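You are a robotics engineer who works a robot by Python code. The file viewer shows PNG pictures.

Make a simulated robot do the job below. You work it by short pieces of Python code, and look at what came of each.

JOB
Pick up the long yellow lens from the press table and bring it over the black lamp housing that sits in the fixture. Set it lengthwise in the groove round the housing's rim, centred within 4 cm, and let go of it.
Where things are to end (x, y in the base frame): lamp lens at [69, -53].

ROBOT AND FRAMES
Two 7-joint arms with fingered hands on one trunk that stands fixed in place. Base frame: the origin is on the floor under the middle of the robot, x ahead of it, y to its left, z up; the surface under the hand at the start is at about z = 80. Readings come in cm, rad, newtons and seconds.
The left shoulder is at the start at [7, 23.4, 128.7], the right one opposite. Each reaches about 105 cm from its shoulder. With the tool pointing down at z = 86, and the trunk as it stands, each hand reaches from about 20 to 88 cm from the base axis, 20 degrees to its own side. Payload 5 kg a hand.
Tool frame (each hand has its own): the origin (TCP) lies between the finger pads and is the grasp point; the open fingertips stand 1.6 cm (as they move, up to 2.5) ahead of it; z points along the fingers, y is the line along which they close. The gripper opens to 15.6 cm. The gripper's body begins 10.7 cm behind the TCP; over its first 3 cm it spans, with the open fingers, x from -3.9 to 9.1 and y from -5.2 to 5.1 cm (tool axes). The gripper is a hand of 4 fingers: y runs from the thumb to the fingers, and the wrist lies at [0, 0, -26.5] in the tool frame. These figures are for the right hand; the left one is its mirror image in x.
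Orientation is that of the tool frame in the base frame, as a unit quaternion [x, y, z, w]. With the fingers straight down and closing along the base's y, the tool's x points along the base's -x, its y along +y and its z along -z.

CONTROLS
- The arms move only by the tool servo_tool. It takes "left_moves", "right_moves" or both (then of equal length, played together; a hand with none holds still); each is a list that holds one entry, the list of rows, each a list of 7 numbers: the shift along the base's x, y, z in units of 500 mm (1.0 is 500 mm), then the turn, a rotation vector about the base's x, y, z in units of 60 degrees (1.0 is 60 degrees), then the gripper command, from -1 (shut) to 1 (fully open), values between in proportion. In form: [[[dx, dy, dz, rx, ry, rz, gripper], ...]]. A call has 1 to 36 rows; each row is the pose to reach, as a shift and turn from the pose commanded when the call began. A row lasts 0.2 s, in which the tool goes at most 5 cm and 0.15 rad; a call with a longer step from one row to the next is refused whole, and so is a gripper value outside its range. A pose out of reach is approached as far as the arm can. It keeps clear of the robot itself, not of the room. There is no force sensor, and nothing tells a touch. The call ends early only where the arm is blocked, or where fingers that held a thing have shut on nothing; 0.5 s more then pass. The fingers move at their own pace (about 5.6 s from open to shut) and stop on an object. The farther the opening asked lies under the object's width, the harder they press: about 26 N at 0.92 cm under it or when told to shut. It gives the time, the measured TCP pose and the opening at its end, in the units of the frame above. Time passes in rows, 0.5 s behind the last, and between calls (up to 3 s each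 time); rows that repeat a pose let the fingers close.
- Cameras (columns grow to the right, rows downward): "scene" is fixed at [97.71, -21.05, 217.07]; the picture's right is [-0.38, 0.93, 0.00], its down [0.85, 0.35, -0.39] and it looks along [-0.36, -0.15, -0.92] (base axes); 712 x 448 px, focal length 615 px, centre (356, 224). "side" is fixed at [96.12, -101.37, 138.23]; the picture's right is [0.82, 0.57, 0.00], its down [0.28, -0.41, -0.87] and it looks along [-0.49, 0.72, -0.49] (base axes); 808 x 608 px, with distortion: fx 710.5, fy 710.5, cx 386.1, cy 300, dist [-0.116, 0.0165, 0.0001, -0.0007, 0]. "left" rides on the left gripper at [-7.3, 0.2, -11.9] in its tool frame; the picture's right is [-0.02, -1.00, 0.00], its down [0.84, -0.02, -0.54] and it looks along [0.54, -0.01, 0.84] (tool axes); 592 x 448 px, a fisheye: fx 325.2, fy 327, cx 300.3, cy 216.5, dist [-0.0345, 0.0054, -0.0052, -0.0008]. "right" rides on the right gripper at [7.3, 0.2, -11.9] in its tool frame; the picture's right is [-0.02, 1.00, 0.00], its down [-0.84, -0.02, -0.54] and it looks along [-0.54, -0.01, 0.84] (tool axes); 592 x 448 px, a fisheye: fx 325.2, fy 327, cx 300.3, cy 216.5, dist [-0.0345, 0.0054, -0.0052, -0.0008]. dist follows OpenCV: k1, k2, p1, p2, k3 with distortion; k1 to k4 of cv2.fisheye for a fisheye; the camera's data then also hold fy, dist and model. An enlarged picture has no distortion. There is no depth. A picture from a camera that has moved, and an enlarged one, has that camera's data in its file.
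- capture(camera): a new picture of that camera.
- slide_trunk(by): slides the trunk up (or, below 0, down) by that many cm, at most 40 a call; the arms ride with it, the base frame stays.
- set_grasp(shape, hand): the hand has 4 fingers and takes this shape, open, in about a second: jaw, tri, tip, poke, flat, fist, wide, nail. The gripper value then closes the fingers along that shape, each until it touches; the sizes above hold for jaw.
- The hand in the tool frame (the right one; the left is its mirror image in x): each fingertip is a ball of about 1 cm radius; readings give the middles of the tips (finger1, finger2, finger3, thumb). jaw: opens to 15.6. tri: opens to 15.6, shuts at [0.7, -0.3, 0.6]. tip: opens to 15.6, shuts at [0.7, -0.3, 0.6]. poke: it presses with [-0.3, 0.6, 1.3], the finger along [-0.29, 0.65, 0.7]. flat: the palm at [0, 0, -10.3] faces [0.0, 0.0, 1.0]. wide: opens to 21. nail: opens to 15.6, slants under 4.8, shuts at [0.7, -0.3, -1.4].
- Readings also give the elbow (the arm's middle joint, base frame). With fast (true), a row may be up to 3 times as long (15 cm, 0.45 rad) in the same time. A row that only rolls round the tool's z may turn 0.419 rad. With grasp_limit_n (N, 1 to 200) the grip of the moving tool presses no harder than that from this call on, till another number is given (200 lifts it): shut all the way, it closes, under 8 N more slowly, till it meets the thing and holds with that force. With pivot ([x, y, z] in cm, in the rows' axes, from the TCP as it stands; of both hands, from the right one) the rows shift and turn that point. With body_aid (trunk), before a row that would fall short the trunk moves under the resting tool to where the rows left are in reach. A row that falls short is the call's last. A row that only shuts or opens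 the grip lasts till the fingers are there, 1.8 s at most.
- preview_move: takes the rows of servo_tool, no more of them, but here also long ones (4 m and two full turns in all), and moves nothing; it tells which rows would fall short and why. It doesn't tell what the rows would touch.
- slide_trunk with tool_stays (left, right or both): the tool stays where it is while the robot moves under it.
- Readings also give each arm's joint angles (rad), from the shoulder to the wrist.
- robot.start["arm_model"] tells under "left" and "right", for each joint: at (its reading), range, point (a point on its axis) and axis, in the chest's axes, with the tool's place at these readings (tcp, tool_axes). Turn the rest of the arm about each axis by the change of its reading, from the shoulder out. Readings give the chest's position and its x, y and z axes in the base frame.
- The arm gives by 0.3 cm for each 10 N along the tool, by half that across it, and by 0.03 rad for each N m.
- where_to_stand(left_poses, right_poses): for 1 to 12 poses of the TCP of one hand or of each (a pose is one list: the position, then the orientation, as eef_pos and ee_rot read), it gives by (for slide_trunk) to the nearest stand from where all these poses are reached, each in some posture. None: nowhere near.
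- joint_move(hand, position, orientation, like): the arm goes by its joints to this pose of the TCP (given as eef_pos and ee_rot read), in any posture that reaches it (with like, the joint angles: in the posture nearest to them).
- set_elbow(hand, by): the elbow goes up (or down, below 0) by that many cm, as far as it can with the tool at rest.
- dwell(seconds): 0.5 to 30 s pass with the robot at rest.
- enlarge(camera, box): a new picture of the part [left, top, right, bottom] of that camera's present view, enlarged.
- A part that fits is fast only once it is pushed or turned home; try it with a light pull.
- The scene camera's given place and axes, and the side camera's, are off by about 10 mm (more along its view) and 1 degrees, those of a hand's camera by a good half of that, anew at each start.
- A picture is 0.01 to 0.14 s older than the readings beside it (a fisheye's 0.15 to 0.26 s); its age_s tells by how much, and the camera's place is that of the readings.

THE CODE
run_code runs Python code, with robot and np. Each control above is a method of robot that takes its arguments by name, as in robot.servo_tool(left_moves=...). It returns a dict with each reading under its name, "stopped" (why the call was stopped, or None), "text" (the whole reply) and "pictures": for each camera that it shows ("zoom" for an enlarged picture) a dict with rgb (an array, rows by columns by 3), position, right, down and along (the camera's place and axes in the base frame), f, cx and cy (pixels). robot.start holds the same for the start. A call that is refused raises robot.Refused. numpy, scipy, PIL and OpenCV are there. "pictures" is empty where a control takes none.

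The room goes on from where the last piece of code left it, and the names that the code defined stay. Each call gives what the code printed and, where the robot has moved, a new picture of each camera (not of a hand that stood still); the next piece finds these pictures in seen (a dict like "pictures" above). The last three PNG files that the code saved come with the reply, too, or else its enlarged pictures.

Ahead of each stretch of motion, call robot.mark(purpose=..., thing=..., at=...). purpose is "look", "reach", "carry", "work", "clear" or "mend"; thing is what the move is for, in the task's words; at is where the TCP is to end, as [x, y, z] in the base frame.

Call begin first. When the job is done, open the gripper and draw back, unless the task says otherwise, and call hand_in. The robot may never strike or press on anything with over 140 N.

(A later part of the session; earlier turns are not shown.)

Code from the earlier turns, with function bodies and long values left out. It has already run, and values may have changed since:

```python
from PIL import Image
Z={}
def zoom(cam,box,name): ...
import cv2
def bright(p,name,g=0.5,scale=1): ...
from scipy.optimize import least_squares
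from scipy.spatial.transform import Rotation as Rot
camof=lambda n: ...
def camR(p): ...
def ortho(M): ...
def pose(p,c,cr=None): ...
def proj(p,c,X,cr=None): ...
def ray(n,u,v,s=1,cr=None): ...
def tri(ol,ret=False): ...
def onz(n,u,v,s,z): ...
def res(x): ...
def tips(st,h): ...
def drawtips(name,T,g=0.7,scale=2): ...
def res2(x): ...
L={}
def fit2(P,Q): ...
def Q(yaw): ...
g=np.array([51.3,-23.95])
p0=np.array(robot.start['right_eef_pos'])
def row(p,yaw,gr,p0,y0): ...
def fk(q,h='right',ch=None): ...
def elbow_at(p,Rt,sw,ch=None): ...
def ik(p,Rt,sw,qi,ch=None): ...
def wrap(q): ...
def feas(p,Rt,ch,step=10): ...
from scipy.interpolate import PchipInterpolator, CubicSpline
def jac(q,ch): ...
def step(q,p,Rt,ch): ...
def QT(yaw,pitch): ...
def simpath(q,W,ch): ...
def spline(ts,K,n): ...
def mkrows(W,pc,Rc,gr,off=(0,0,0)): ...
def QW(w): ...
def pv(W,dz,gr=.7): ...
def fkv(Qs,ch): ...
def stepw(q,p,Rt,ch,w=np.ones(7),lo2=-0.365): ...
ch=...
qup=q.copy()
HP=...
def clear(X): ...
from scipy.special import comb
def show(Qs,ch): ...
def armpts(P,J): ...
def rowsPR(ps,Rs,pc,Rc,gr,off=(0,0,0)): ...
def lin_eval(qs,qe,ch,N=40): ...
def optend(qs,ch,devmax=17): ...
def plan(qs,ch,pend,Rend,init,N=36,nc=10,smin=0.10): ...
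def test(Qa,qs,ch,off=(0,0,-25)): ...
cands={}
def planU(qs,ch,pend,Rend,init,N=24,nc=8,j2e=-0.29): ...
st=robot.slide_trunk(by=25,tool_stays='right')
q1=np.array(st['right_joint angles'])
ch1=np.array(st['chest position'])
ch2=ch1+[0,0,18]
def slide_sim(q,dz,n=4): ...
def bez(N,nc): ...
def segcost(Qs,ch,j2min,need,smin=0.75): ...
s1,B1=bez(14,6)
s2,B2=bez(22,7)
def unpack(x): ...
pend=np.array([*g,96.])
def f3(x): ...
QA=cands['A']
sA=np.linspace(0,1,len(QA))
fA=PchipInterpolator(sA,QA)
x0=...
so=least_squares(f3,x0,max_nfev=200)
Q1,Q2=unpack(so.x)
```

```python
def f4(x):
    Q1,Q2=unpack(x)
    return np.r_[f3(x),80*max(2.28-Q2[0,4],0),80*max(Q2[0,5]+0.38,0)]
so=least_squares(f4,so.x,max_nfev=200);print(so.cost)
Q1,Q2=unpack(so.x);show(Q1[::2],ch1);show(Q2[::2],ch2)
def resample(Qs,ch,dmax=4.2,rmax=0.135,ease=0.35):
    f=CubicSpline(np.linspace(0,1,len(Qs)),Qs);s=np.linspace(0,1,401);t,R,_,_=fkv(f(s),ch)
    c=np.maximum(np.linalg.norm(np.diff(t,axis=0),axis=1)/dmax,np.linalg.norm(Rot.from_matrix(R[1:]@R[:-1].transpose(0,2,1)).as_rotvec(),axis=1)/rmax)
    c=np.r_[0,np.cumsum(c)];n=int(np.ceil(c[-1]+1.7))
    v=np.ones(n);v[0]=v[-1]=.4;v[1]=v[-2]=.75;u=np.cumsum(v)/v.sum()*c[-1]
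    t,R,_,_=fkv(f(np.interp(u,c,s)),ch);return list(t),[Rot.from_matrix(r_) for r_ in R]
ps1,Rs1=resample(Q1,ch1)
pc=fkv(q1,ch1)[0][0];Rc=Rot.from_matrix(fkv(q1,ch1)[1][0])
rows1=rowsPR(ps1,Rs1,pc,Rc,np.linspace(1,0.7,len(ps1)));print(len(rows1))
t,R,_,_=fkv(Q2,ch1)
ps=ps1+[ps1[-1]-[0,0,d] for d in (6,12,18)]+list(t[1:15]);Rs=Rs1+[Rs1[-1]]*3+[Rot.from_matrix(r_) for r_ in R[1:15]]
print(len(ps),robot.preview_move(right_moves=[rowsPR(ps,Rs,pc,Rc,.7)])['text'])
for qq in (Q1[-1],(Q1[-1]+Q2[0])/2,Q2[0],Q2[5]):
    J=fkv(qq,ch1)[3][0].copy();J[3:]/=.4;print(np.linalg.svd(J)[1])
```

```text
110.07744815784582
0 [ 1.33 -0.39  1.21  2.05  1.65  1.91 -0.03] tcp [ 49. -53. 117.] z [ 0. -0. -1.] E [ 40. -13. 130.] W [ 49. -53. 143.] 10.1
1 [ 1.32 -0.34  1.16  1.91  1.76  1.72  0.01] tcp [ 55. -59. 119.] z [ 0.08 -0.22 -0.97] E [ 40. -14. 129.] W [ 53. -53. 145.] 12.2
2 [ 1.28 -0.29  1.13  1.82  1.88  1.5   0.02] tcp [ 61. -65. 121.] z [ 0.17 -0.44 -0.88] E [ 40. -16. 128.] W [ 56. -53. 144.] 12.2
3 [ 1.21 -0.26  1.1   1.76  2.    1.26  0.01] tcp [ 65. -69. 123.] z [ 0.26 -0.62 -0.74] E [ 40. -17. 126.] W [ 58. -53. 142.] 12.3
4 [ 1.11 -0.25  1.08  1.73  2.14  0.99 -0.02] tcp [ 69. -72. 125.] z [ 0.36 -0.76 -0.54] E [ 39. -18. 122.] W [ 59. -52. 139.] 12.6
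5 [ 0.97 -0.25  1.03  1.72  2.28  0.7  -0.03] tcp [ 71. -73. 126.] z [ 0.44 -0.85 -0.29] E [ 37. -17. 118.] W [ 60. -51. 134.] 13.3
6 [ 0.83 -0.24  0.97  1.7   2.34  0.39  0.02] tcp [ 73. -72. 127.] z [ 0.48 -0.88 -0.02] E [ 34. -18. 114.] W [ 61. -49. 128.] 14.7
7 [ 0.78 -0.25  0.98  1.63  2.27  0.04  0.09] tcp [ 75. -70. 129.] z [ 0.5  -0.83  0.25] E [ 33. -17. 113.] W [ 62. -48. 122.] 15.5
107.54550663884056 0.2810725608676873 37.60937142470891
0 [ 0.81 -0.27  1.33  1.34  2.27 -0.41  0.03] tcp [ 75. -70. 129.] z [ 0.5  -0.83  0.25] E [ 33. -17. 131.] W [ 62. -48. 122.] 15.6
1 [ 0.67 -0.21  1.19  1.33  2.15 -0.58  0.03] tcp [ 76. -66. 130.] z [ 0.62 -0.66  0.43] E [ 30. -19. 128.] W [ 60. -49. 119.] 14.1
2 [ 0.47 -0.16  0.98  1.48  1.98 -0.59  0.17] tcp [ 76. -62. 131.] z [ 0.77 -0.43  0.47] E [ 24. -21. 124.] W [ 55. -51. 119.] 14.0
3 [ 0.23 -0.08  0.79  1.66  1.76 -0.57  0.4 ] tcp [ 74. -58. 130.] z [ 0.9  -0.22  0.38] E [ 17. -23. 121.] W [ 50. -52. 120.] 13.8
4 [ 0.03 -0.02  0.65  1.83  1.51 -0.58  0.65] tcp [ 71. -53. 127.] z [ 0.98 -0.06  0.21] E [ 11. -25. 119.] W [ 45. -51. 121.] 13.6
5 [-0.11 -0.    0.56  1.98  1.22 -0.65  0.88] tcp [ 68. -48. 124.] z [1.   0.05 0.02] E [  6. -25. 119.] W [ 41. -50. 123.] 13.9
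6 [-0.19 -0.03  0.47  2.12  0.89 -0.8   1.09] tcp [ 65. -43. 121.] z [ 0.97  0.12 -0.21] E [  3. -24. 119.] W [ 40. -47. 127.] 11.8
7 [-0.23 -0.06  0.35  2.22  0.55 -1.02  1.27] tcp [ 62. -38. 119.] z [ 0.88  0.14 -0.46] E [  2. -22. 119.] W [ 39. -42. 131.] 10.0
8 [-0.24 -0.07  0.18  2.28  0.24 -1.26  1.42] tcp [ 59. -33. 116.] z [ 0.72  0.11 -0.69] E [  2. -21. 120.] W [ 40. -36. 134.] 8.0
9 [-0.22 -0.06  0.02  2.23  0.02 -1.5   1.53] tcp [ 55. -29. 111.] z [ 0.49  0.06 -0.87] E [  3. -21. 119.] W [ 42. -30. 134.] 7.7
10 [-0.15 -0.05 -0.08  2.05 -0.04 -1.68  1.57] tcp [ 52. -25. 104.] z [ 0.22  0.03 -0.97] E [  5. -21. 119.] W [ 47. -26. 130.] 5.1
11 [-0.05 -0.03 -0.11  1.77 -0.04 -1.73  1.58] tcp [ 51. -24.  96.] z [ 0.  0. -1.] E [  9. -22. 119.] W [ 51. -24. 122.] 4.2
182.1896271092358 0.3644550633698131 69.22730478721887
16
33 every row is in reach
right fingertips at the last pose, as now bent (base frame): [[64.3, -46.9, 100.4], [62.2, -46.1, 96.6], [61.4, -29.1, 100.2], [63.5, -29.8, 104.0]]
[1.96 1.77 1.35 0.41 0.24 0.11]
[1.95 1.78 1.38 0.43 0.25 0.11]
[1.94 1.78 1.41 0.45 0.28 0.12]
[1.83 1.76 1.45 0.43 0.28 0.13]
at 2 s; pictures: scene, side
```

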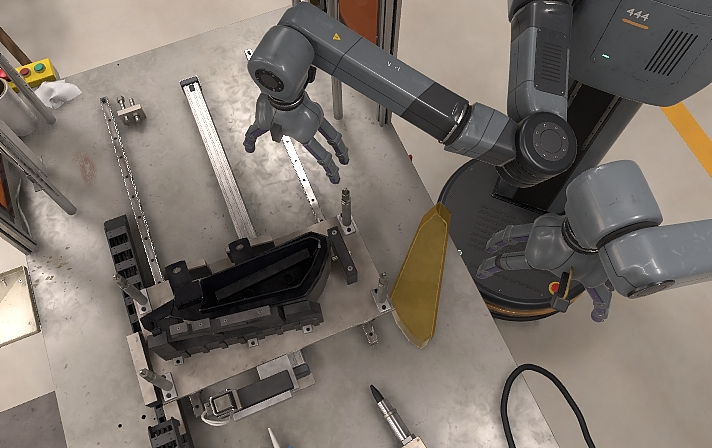

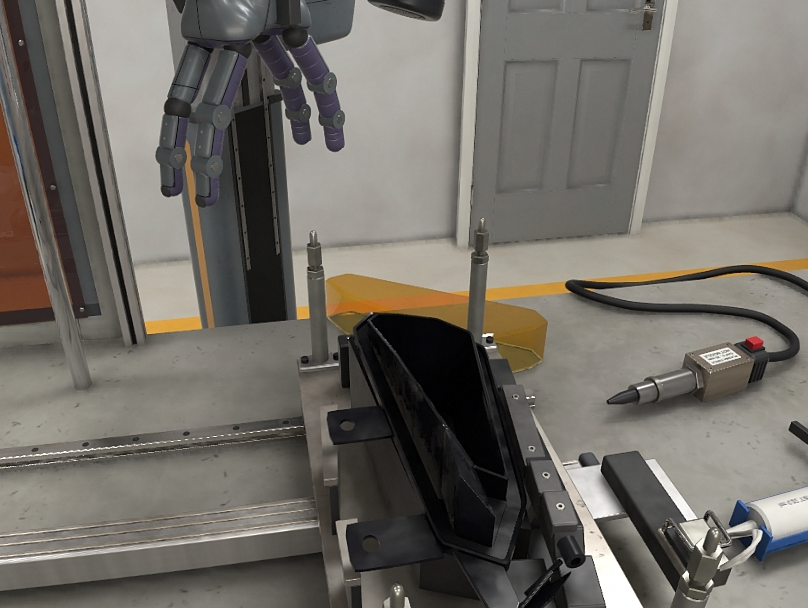

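```python
robot.mark(purpose="reach",thing="lamp lens",at=[50.8,-24.0,84.9])
rows1=rowsPR(ps1,Rs1,pc,Rc,np.linspace(0.96,0.55,len(ps1)))
st=robot.servo_tool(right_moves=[rows1]);print(st['text'])
qa=np.array(st['right_joint angles']);print('plan',Q1[-1],'pred after slide',slide_sim(qa,18))
if st['stopped'] is None and np.abs(qa-Q1[-1]).max()<0.15:
    st=robot.slide_trunk(by=18,tool_stays='right');print(st['text'])
```

```text
time_s: 5.6
left_eef_pos: [61.42, -5.57, 130.79]
left_ee_rot: [0.0, 1.0, 0.001, 0.0]
left_width: 15.58
left_shape: jaw
left_fingertips: [[-2.26, 8.73, 0.58], [2.16, 8.81, 0.6], [2.19, -8.81, 0.62], [-2.23, -8.78, 0.65]]
left_joint angles: [1.854, 0.272, -1.494, 1.178, -1.372, 1.813, -0.628]
left_elbow: [40.54, 29.56, 146.43]
right_eef_pos: [75.18, -69.81, 128.74]
right_ee_rot: [0.161, -0.592, 0.759, -0.216]
right_width: 12.12
right_shape: jaw
right_fingertips: [[2.2, 6.98, 0.59], [-2.24, 7.0, 0.59], [-2.18, -7.01, 0.62], [2.17, -6.95, 0.63]]
right_joint angles: [0.773, -0.248, 0.967, 1.639, 2.168, 0.052, 0.201]
right_elbow: [32.51, -17.25, 112.87]
right joints allow a turn about the tool's z of: [3.491, -4.538]
trunk travel left (down, up): [-75.0, 19.0]
chest position: [0.02, 0.01, 136.5]
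chest axes: [[1.0, 0.0, 0.0], [0.0, 1.0, 0.0003], [0.0, -0.0003, 1.0]]
plan [ 0.78 -0.25  0.98  1.63  2.27  0.04  0.09] pred after slide [ 0.85 -0.28  1.38  1.34  2.18 -0.44  0.07]
time_s: 8.7
left_eef_pos: [61.39, -5.52, 148.73]
left_ee_rot: [0.0, 1.0, 0.001, 0.0]
left_width: 15.58
left_shape: jaw
left_fingertips: [[-2.26, 8.73, 0.58], [2.16, 8.81, 0.6], [2.19, -8.81, 0.62], [-2.23, -8.78, 0.65]]
left_joint angles: [1.855, 0.271, -1.494, 1.176, -1.37, 1.813, -0.63]
left_elbow: [40.31, 29.28, 164.43]
right_eef_pos: [75.16, -69.85, 128.72]
right_ee_rot: [0.16, -0.593, 0.759, -0.217]
right_width: 12.12
right_shape: jaw
right_fingertips: [[2.2, 6.98, 0.59], [-2.24, 7.0, 0.59], [-2.18, -7.01, 0.62], [2.17, -6.95, 0.63]]
right_joint angles: [0.852, -0.279, 1.381, 1.34, 2.178, -0.431, 0.077]
right_elbow: [33.58, -17.05, 132.09]
trunk travel left (down, up): [-93.0, 1.0]
chest position: [0.05, 0.06, 154.32]
chest axes: [[1.0, 0.0, -0.0001], [0.0, 1.0, 0.0001], [0.0001, -0.0001, 1.0]]
at 9 s; pictures: scene, right, left, side
```

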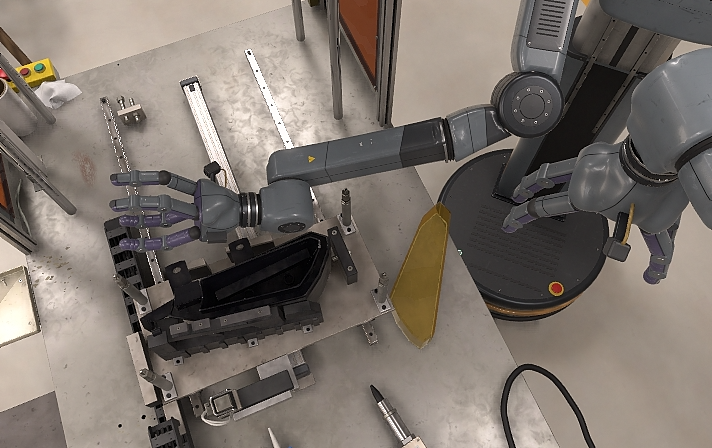

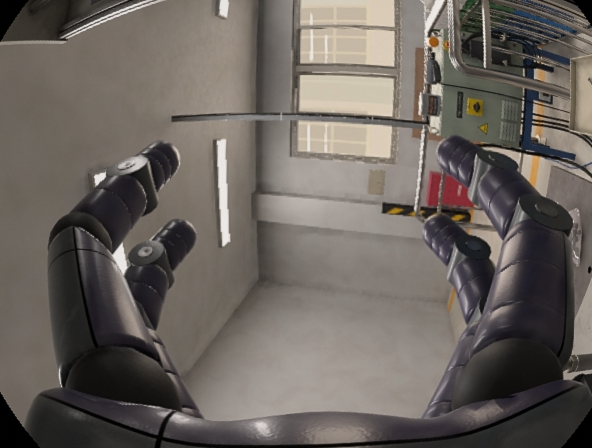

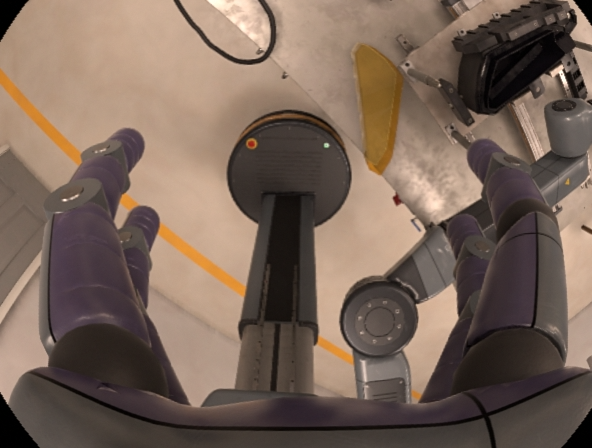

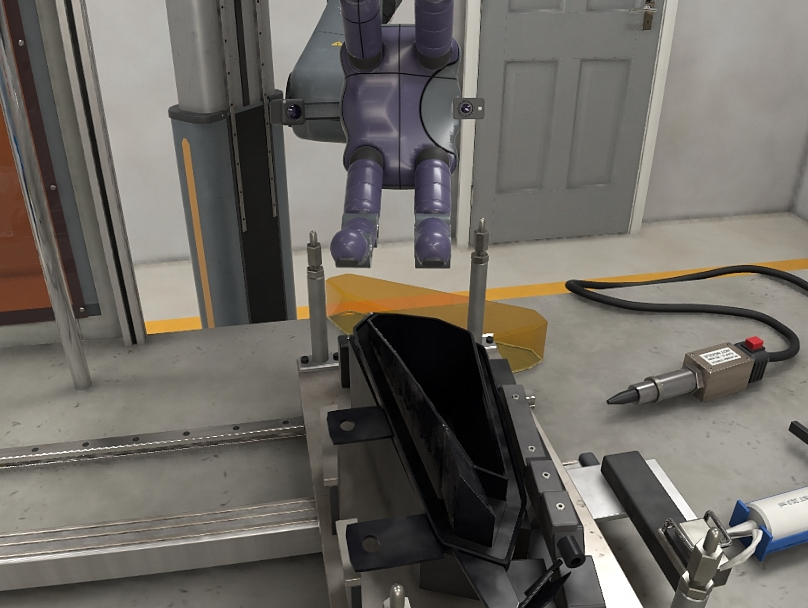

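```python
qb=np.array(st['right_joint angles']);ch2=np.array([0.04,0,154.42])
pc,Rc=ps1[-1],Rs1[-1]
qb,_=stepw(qb,pc,Rc,ch2);print(qb)
# grasp point: on the bisector of the two long walls
def yat(a,b,x): return L[a][1]+(L[b][1]-L[a][1])*(x-L[a][0])/(L[b][0]-L[a][0])
B2_=onz('s_l1',953,355,2,80.35);L['B2']=B2_;print('B2',B2_)
for uv in [('s_l1',880,890),('s_l2',975,5),('s_l2',885,700),('s_l1',445,890),('s_l2',580,5),('s_l2',462,295),('s_l1',660,382)]: print(uv,onz(*uv,2,80.38))
g=np.array([50.9,(yat('B2','C',50.9)+yat('H','G',50.9))/2]);print(g)
pend=np.array([*g,93.5])
def f5(x):
    Q2=B2@np.vstack([qb,x.reshape(-1,7)])
    r2,t,R,E,dt,dr=segcost(Q2,ch2,np.minimum(-0.29+0.6*s2,-0.1),np.interp(s2,[0,.7,1],[8,8,2.]),smin=0.88)
    return np.r_[r2,(t[-1]-pend)*20,Rot.from_matrix(R[-1]@Q(185.4).as_matrix().T).as_rotvec()*1000,dt[-1,:2],dr[-1]*15,(E[-1,1]+21)*.7]
so=least_squares(f5,np.linalg.lstsq(B2,Q2,rcond=None)[0][1:].ravel(),max_nfev=200);print(so.cost)
Q2=B2@np.vstack([qb,so.x.reshape(-1,7)]);show(Q2[::2],ch2)
ps2,Rs2=resample(Q2,ch2);ps2[-1]=pend;Rs2[-1]=Q(185.4)
def fine(q,ps,Rs,ch,pc,Rc,w=np.ones(7),sub=2):
    lg=[];pp,Rp=pc,Rc
    for p_,R_ in zip(ps,Rs):
        for k in range(1,sub+1):
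            q,e=stepw(q,pp+(np.array(p_)-pp)*k/sub,Rot.from_rotvec((R_*Rp.inv()).as_rotvec()*k/sub)*Rp,ch,w)
        lg.append(q);pp,Rp=np.array(p_),R_
    return np.array(lg)
nl=np.linalg.svd(fkv(qb,ch2)[3][0])[2][-1]
for d,sub in ((0,1),(0,2),(0,6),(.1,2),(-.1,2)):
    lg=fine(qb+d*nl,ps2,Rs2,ch2,pc,Rc,sub=sub);print(d,sub,lg[-1],'elbow y min',fkv(lg,ch2)[2][:,3,1].min(),'j2 min',lg[3:,1].min())
rows2=rowsPR(ps2,Rs2,pc,Rc,0.55);print(len(rows2),np.linalg.norm(np.array(rows2)[:,3:6],axis=1).max()*60)
print(robot.preview_move(right_moves=[rows2])['text'])
```

```text
[ 0.85 -0.28  1.38  1.34  2.18 -0.43  0.08]
B2 [ 36.14 -22.64  80.35]
('s_l1', 880, 890) [ 48.26 -20.12  80.38]
('s_l2', 975, 5) [ 47.33 -20.46  80.38]
('s_l2', 885, 700) [ 62.86 -17.13  80.38]
('s_l1', 445, 890) [ 51.69 -28.55  80.38]
('s_l2', 580, 5) [ 50.65 -28.61  80.38]
('s_l2', 462, 295) [ 57.89 -28.67  80.38]
('s_l1', 660, 382) [ 39.13 -28.29  80.38]
[ 50.9  -24.06]
70.38069675846461
0 [ 0.85 -0.28  1.38  1.34  2.18 -0.43  0.08] tcp [ 75. -70. 129.] z [ 0.5  -0.83  0.25] E [ 33. -17. 132.] W [ 62. -48. 122.] 15.5
1 [ 0.7  -0.23  1.24  1.35  2.09 -0.62  0.13] tcp [ 75. -67. 131.] z [ 0.61 -0.65  0.45] E [ 30. -18. 128.] W [ 59. -49. 119.] 14.3
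2 [ 0.49 -0.18  1.05  1.5   1.91 -0.65  0.32] tcp [ 74. -63. 132.] z [ 0.76 -0.43  0.49] E [ 25. -20. 124.] W [ 54. -52. 119.] 14.4
3 [ 0.28 -0.12  0.88  1.68  1.7  -0.66  0.55] tcp [ 72. -59. 130.] z [ 0.89 -0.23  0.4 ] E [ 19. -22. 121.] W [ 48. -53. 120.] 14.3
4 [ 0.09 -0.08  0.76  1.85  1.45 -0.71  0.78] tcp [ 69. -55. 128.] z [ 0.97 -0.06  0.22] E [ 13. -23. 120.] W [ 43. -53. 122.] 14.4
5 [-0.05 -0.07  0.67  2.01  1.17 -0.81  0.98] tcp [ 66. -50. 125.] z [ 1.    0.06 -0.  ] E [  8. -23. 119.] W [ 40. -52. 125.] 14.5
6 [-0.14 -0.09  0.56  2.15  0.86 -0.95  1.15] tcp [ 64. -45. 122.] z [ 0.96  0.12 -0.25] E [  5. -22. 119.] W [ 38. -48. 129.] 12.3
7 [-0.2  -0.1   0.41  2.26  0.56 -1.12  1.29] tcp [ 61. -40. 119.] z [ 0.86  0.14 -0.49] E [  3. -21. 119.] W [ 38. -43. 132.] 10.3
8 [-0.23 -0.1   0.24  2.29  0.28 -1.32  1.4 ] tcp [ 58. -34. 115.] z [ 0.7   0.12 -0.71] E [  2. -21. 120.] W [ 39. -38. 134.] 7.4
9 [-0.22 -0.08  0.07  2.21  0.07 -1.5   1.49] tcp [ 54. -29. 109.] z [ 0.47  0.09 -0.88] E [  2. -21. 120.] W [ 42. -32. 133.] 6.2
10 [-0.16 -0.06 -0.05  2.01 -0.03 -1.64  1.54] tcp [ 52. -26. 102.] z [ 0.21  0.04 -0.98] E [  5. -21. 119.] W [ 46. -27. 127.] 5.7
11 [-0.06 -0.04 -0.1   1.72 -0.05 -1.67  1.57] tcp [ 51. -24.  94.] z [ 0.  0. -1.] E [  8. -21. 119.] W [ 51. -24. 120.] 4.4
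180.55989591192107 0.3369783989411344 70.25435592644838
0 1 [-0.07  0.03 -0.15  1.74  0.02 -1.67  1.63] elbow y min -24.295240064408734 j2 min -0.22057459278083627
0 2 [-0.06 -0.01 -0.13  1.73 -0.02 -1.67  1.6 ] elbow y min -23.545047722167862 j2 min -0.220927309161637
0 6 [-0.06 -0.03 -0.11  1.73 -0.04 -1.67  1.58] elbow y min -23.10442440854833 j2 min -0.22113191853465847
0.1 2 [-0.05 -0.15 -0.03  1.71 -0.15 -1.66  1.48] elbow y min -20.342282839734597 j2 min -0.23913754518256553
-0.1 2 [-0.06  0.14 -0.23  1.75  0.12 -1.66  1.73] elbow y min -28.29191803884565 j2 min -0.20077990628178713
26 164.91564931199233
every row is in reach
right fingertips at the last pose, as now bent (base frame): [[53.8, -30.7, 92.9], [49.4, -31.2, 92.9], [48.1, -17.2, 92.8], [52.4, -16.8, 92.8]]
at 9 s; pictures: scene, side
```

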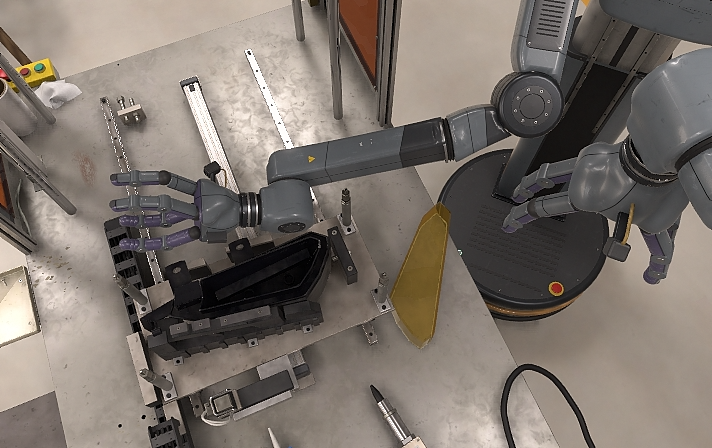

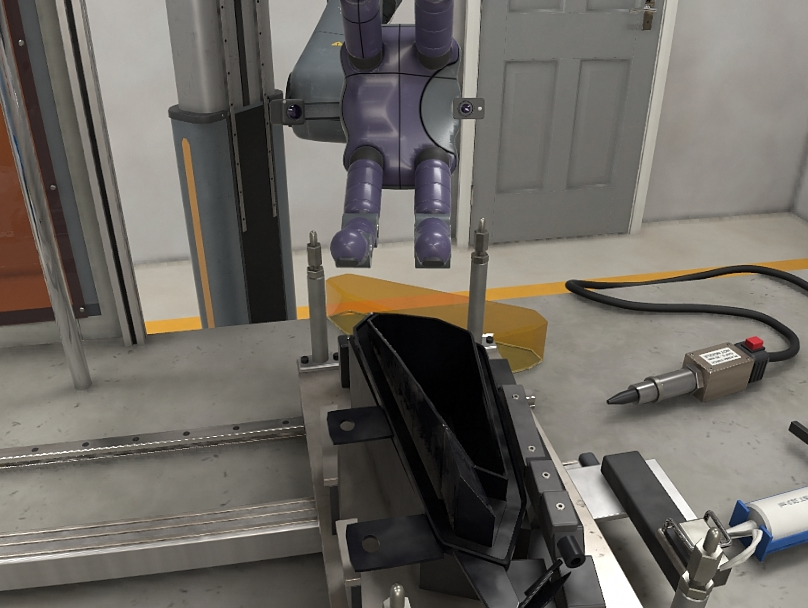

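```python
HD=np.array([[x,y,z] for x in np.linspace(-4.2,4.2,5) for y in np.linspace(-5.5,5.5,6) for z in np.linspace(-22,-10,7)]
 +[[x,s*np.interp(z,[-10,-4,1.6],[5.5,8,8.2]),z] for x in (-3.5,-1,1,3.5) for s in(-1,1) for z in np.linspace(-10,1.6,8)]
 +[[x,y,z] for x in (-7,7,9.2) for y in(-1.8,1.8) for z in(-16,-13,-10.5)])
cl=[clear(p_+R_.apply(HD)).min() for p_,R_ in zip(ps2,Rs2)];print(np.round(cl,1))
assert min(cl)>3
robot.mark(purpose="reach",thing="lamp lens",at=[50.9,-24.06,84.9])
st=robot.servo_tool(right_moves=[rows2]);print(st['text'])
pc,Rc=pend.copy(),Q(185.4)
```

```text
[13.8 12.6 11.8 11.4 11.4 11.4 11.6 11.9 12.3 12.9 13.8 13.6 13.1 12.6 11.6 10.5  9.3  8.   6.7  6.5  5.9  5.3  4.9  4.8  4.   4.1]
time_s: 14.3
left_eef_pos: [61.38, -5.51, 148.71]
left_ee_rot: [0.0, 1.0, 0.001, 0.0]
left_width: 15.58
left_shape: jaw
left_fingertips: [[-2.26, 8.73, 0.58], [2.16, 8.81, 0.6], [2.19, -8.81, 0.62], [-2.23, -8.78, 0.65]]
left_joint angles: [1.854, 0.274, -1.496, 1.182, -1.372, 1.812, -0.628]
left_elbow: [40.28, 29.51, 164.41]
right_eef_pos: [50.9, -23.77, 93.41]
right_ee_rot: [0.999, 0.049, 0.0, 0.001]
right_width: 12.12
right_shape: jaw
right_fingertips: [[2.2, 6.98, 0.59], [-2.24, 7.0, 0.59], [-2.18, -7.01, 0.62], [2.17, -6.95, 0.63]]
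right_joint angles: [-0.065, -0.019, -0.126, 1.724, -0.028, -1.663, 1.593]
right_elbow: [8.03, -22.21, 119.33]
right joints allow a turn about the tool's z of: [0.524, -5.411]
trunk travel left (down, up): [-93.0, 1.0]
chest position: [0.06, 0.02, 154.46]
chest axes: [[1.0, -0.0001, -0.0004], [0.0001, 1.0, 0.0002], [0.0004, -0.0002, 1.0]]
at 14 s; pictures: scene, right, side
```

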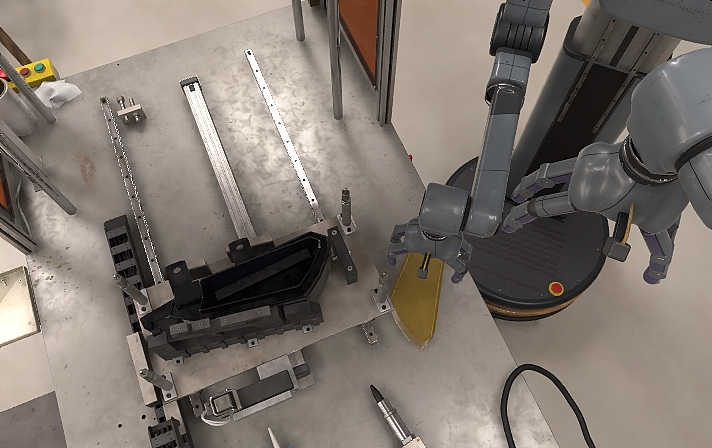

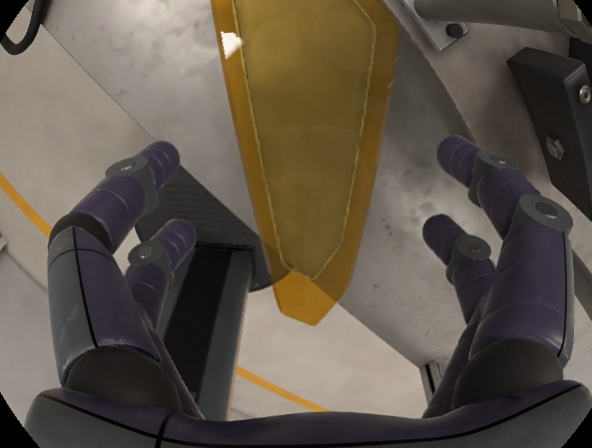

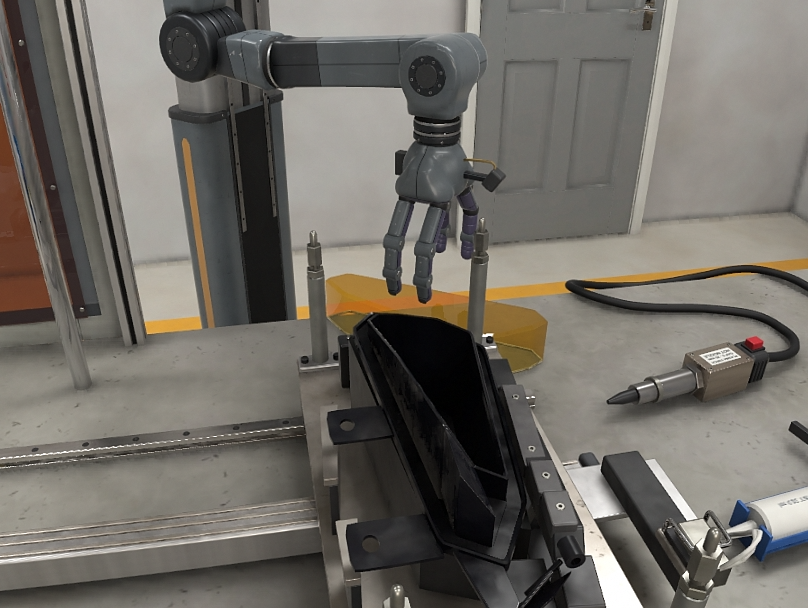

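```python
print(fkv(q1,ch1)[0][0])
LM=np.array([[*L[k][:2],80.38] for k in ['A','B','B2','C','D','E','F','G','H']])
def over(name,polys=(),T=(),g_=0.7,scale=2):
    p=Z[name];a=(255*(p['rgb']/255.)**g_).astype(np.uint8)
    a=cv2.resize(a,None,fx=scale,fy=scale,interpolation=cv2.INTER_CUBIC)
    t,R=pose(p,camof(name))
    for X in T:
        d=(X-t)/np.linalg.norm(X-t); e1=np.cross(d,[0.3,0.2,1]);e1/=np.linalg.norm(e1);e2=np.cross(d,e1)
        th=np.linspace(0,2*np.pi,40)
        uv=proj(p,camof(name),X+np.outer(np.cos(th),e1)+np.outer(np.sin(th),e2))*scale
        cv2.polylines(a,[uv.round().astype(np.int32)],True,(0,255,0),1)
    for P,col in polys:
        uv=proj(p,camof(name),P)*scale
        cv2.polylines(a,[uv.round().astype(np.int32)],True,col,1)
    Image.fromarray(a).save(name+'.png')
st_pre=robot.capture(camera='right');print(st_pre['right_eef_pos'],st_pre['right_ee_rot'])
Tp=tips(st_pre,'right')
zoom('right',[130,0,500,335],'r_pre');over('r_pre',[(LM,(255,0,0)),(LM+[0,0,6.5],(0,0,255))],Tp)
zoom('side',[310,190,560,380],'d_pre');over('d_pre',[(LM,(255,0,0))],Tp)
zoom('scene',[360,190,490,360],'s_pre');over('s_pre',[(LM,(255,0,0))],Tp)
```

```text
[ 48.76 -53.24 116.91]
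Traceback (most recent call last):
  File "code30", line 17, in <module>
    st_pre=robot.capture(camera='right');print(st_pre['right_eef_pos'],st_pre['right_ee_rot'])
                                               ~~~~~~^^^^^^^^^^^^^^^^^
KeyError: 'right_eef_pos'
at 14 s; pictures: none, as the robot has not moved
```

```python
st_pre=st
Tp=tips(st_pre,'right')
zoom('right',[130,0,500,335],'r_pre');over('r_pre',[(LM,(255,0,0)),(LM+[0,0,6.5],(0,0,255))],Tp)
zoom('side',[310,190,560,380],'d_pre');over('d_pre',[(LM,(255,0,0))],Tp)
zoom('scene',[360,190,490,360],'s_pre');over('s_pre',[(LM,(255,0,0))],Tp)
```

```text
r_pre (592, 592, 3) {'position': array([ 58.29, -23.31, 105.1 ]), 'right': array([ 0.07, -1.  , -0.  ]), 'down': array([-0.84, -0.06,  0.55]), 'along': array([-0.54, -0.04, -0.84]), 'f': 360.4, 'cx': 262.8, 'cy': 391.9, 'age_s': 0.207}
d_pre (609, 808, 3) {'position': array([  96.12, -101.37,  138.23]), 'right': array([0.82, 0.57, 0.  ]), 'down': array([ 0.28, -0.41, -0.87]), 'along': array([-0.49,  0.72, -0.49]), 'f': 2255.7, 'cx': 246.1, 'cy': 352.9, 'age_s': 0.051}
s_pre (448, 712, 3) {'position': array([ 97.71, -21.05, 217.07]), 'right': array([-0.38,  0.93,  0.  ]), 'down': array([ 0.85,  0.35, -0.39]), 'along': array([-0.36, -0.15, -0.92]), 'f': 1621.9, 'cx': 174.2, 'cy': 89.6, 'age_s': 0.053}
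at 14 s; pictures: r_pre.png, d_pre.png, s_pre.png
```

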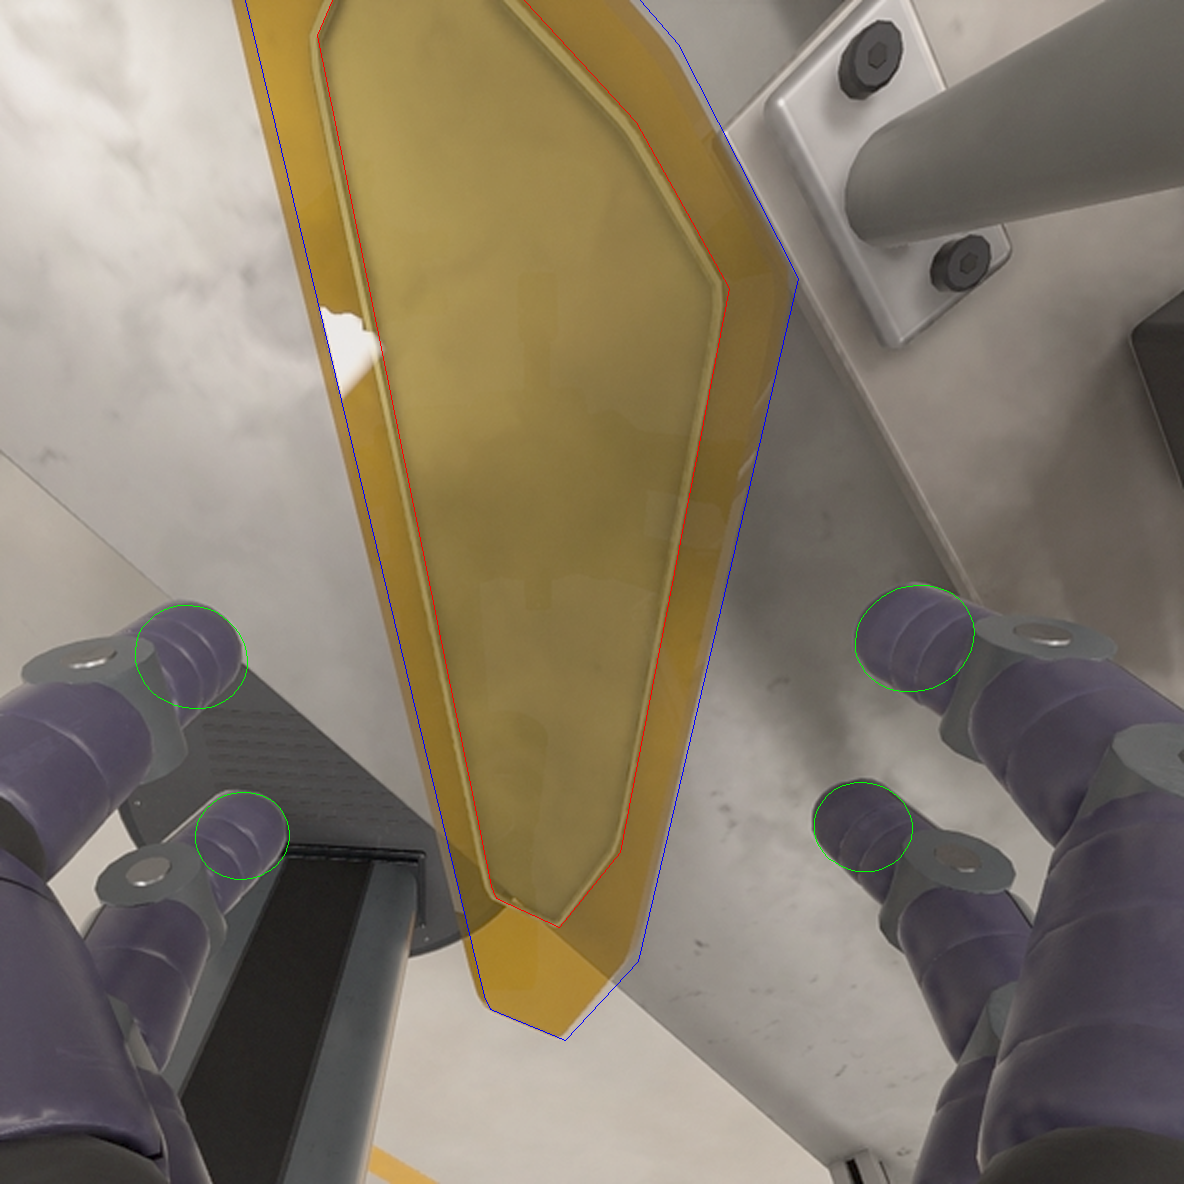

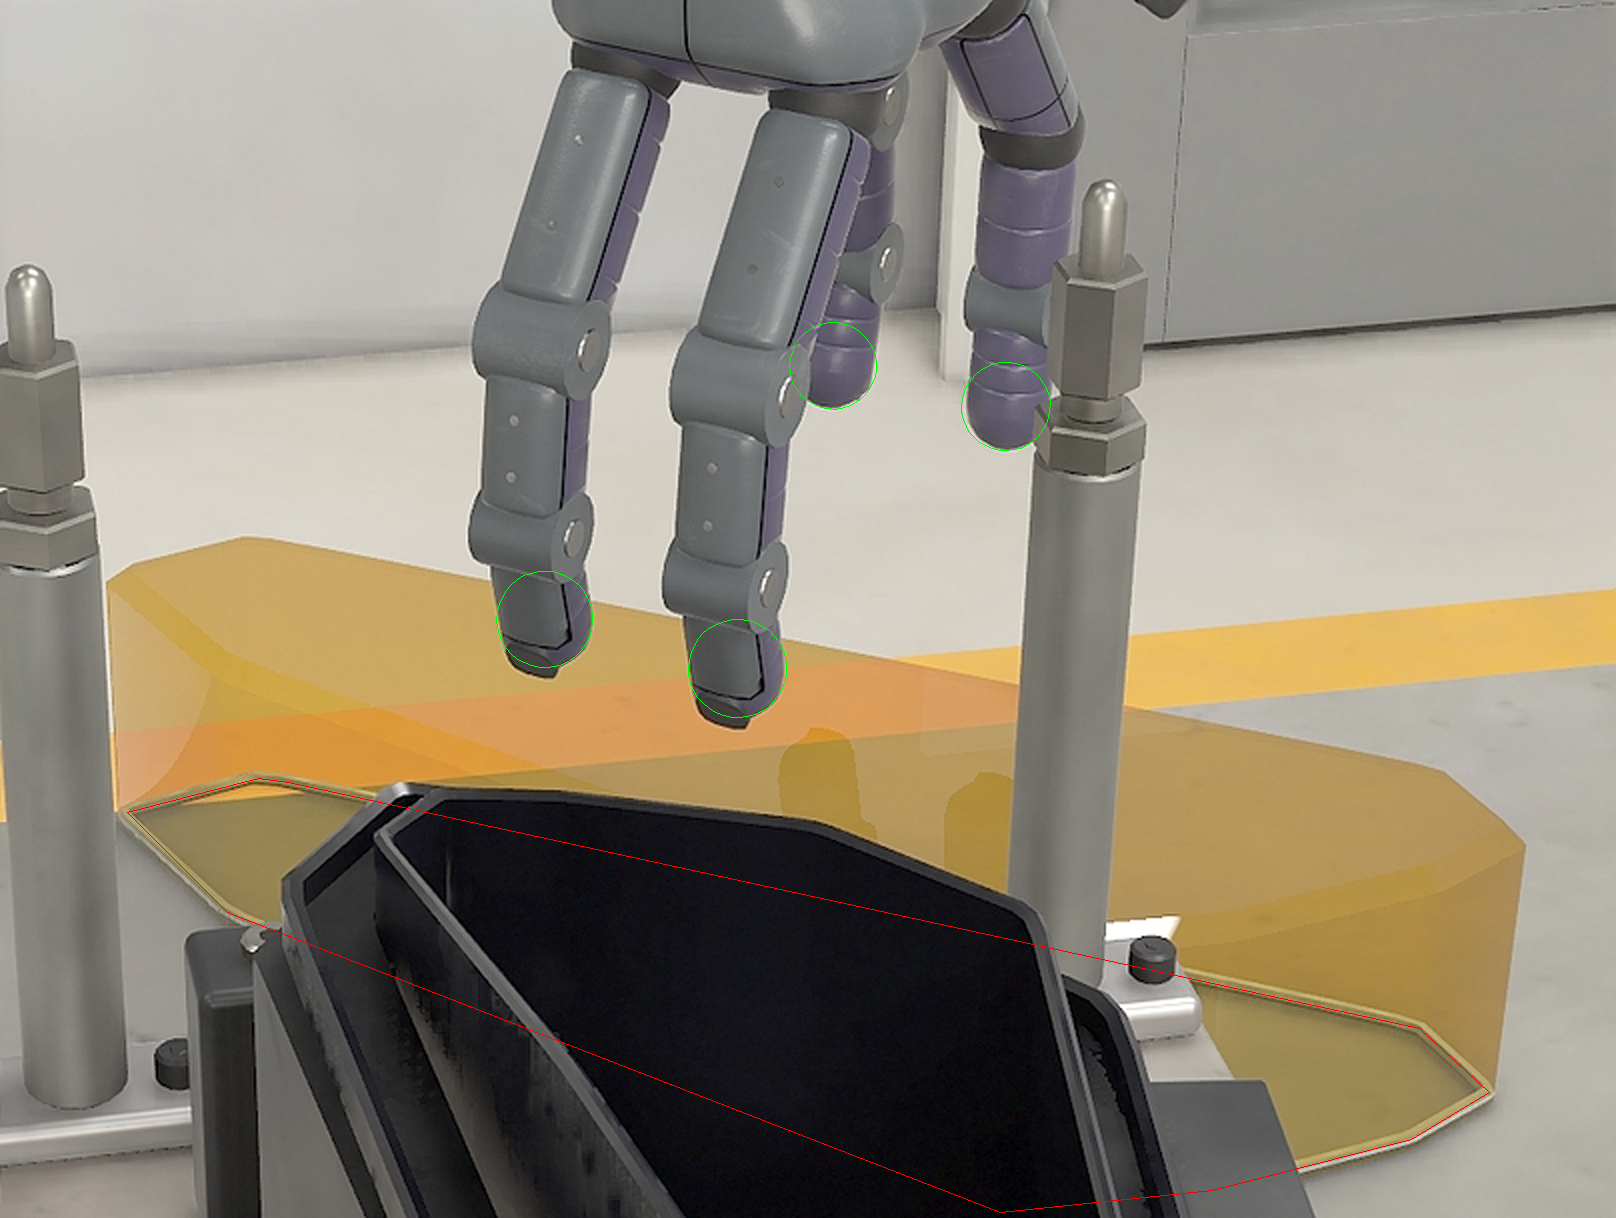

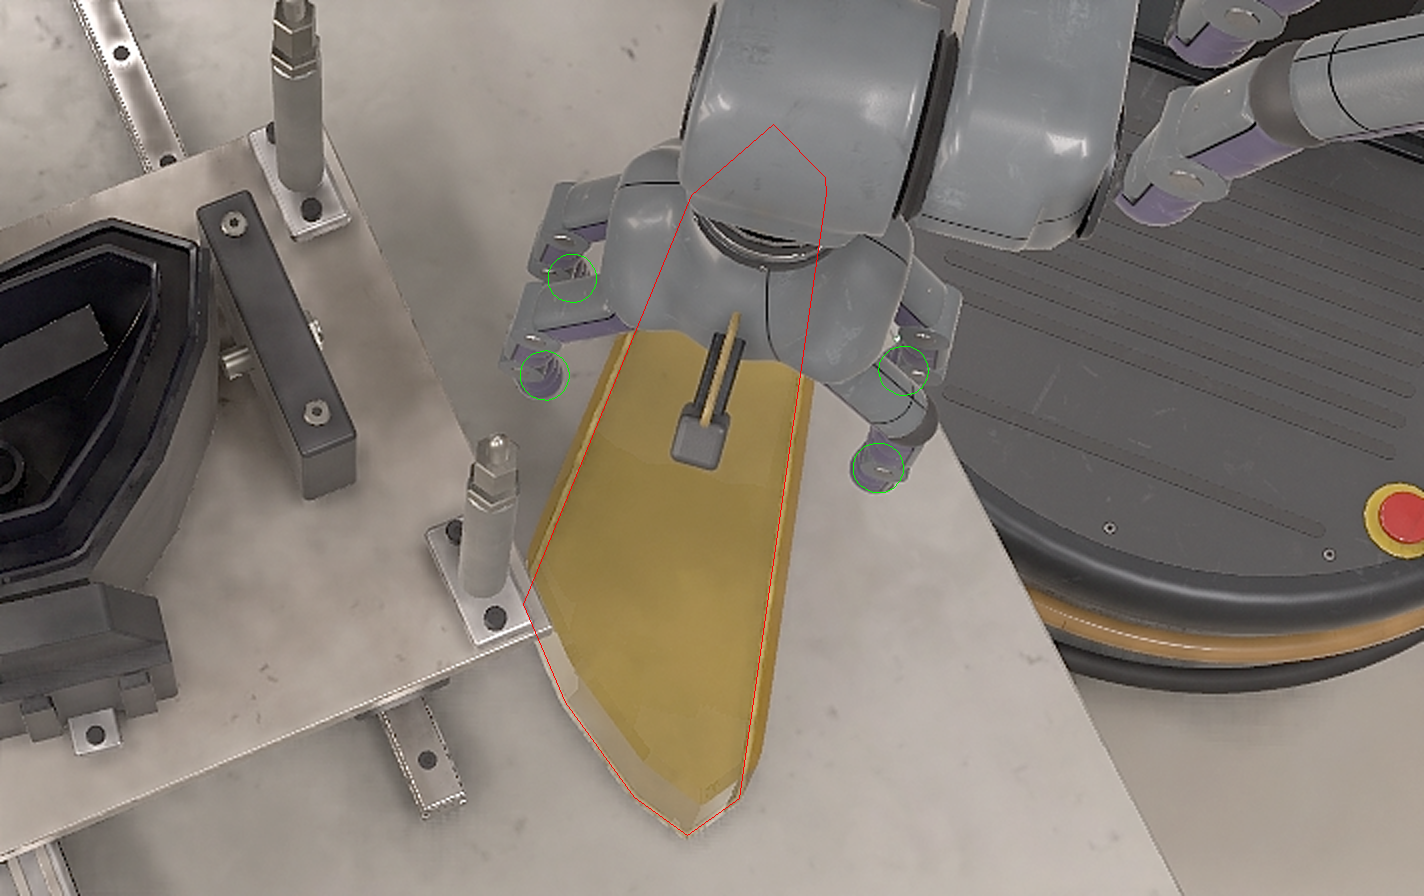

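```python
pc=np.array([50.93,-23.87,93.45])
pg=np.array([50.9,-23.95,84.8])
u=np.array([.12,.36,.62,.83,.95,1.0])
ps=[pc+(pg-pc)*k for k in u]+[pg,pg]
rows=rowsPR(ps,[Rc]*8,pc,Rc,[.55]*6+[-1,-1])
robot.mark(purpose="reach",thing="lamp lens",at=list(map(float,pg)))
st=robot.servo_tool(right_moves=[rows],grasp_limit_n=20);print(st['text']);pc=pg.copy()
Tp=tips(st,'right')
zoom('right',[100,0,520,400],'r_g');over('r_g',[(LM,(255,0,0)),(LM+[0,0,6.5],(0,0,255))],Tp)
zoom('side',[310,190,560,380],'d_g');over('d_g',[(LM,(255,0,0)),(LM+[0,0,6.5],(0,0,255))],Tp)
zoom('scene',[360,230,490,360],'s_g');over('s_g',[(LM,(255,0,0))],Tp)
```

```text
time_s: 17.9
left_eef_pos: [61.36, -5.5, 148.73]
left_ee_rot: [0.0, 1.0, 0.001, 0.0]
left_width: 15.58
left_shape: jaw
left_fingertips: [[-2.26, 8.73, 0.58], [2.16, 8.81, 0.6], [2.19, -8.81, 0.62], [-2.23, -8.78, 0.65]]
left_joint angles: [1.854, 0.272, -1.496, 1.182, -1.372, 1.812, -0.628]
left_elbow: [40.28, 29.51, 164.41]
right_eef_pos: [50.98, -24.04, 84.81]
right_ee_rot: [0.999, 0.049, 0.001, 0.001]
right_width: 8.79
right_shape: jaw
right_fingertips: [[2.21, 5.4, 0.56], [-2.18, 4.99, 0.62], [-2.2, -5.19, 0.66], [2.2, -5.62, 0.61]]
right_joint angles: [-0.044, -0.014, -0.12, 1.499, -0.019, -1.457, 1.595]
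right_elbow: [8.77, -22.65, 119.31]
right joints allow a turn about the tool's z of: [0.524, -5.411]
trunk travel left (down, up): [-93.0, 1.0]
chest position: [0.04, 0.03, 154.45]
chest axes: [[1.0, 0.0, -0.0003], [0.0, 1.0, 0.0001], [0.0003, -0.0001, 1.0]]
r_g (592, 592, 3) {'position': array([ 58.21, -23.44,  96.49]), 'right': array([ 0.07, -1.  , -0.  ]), 'down': array([-0.84, -0.06,  0.54]), 'along': array([-0.54, -0.04, -0.84]), 'f': 299.2, 'cx': 274.2, 'cy': 330.2, 'age_s': 0.202}
d_g (609, 808, 3) {'position': array([  96.12, -101.37,  138.23]), 'right': array([0.82, 0.57, 0.  ]), 'down': array([ 0.28, -0.41, -0.87]), 'along': array([-0.49,  0.72, -0.49]), 'f': 2255.7, 'cx': 246.1, 'cy': 352.9, 'age_s': 0.046}
s_g (448, 712, 3) {'position': array([ 97.71, -21.05, 217.07]), 'right': array([-0.38,  0.93,  0.  ]), 'down': array([ 0.85,  0.35, -0.39]), 'along': array([-0.36, -0.15, -0.92]), 'f': 2120.9, 'cx': 118.2, 'cy': -20.7, 'age_s': 0.048}
at 18 s; pictures: scene, right, side, r_g.png, d_g.png, s_g.png
```

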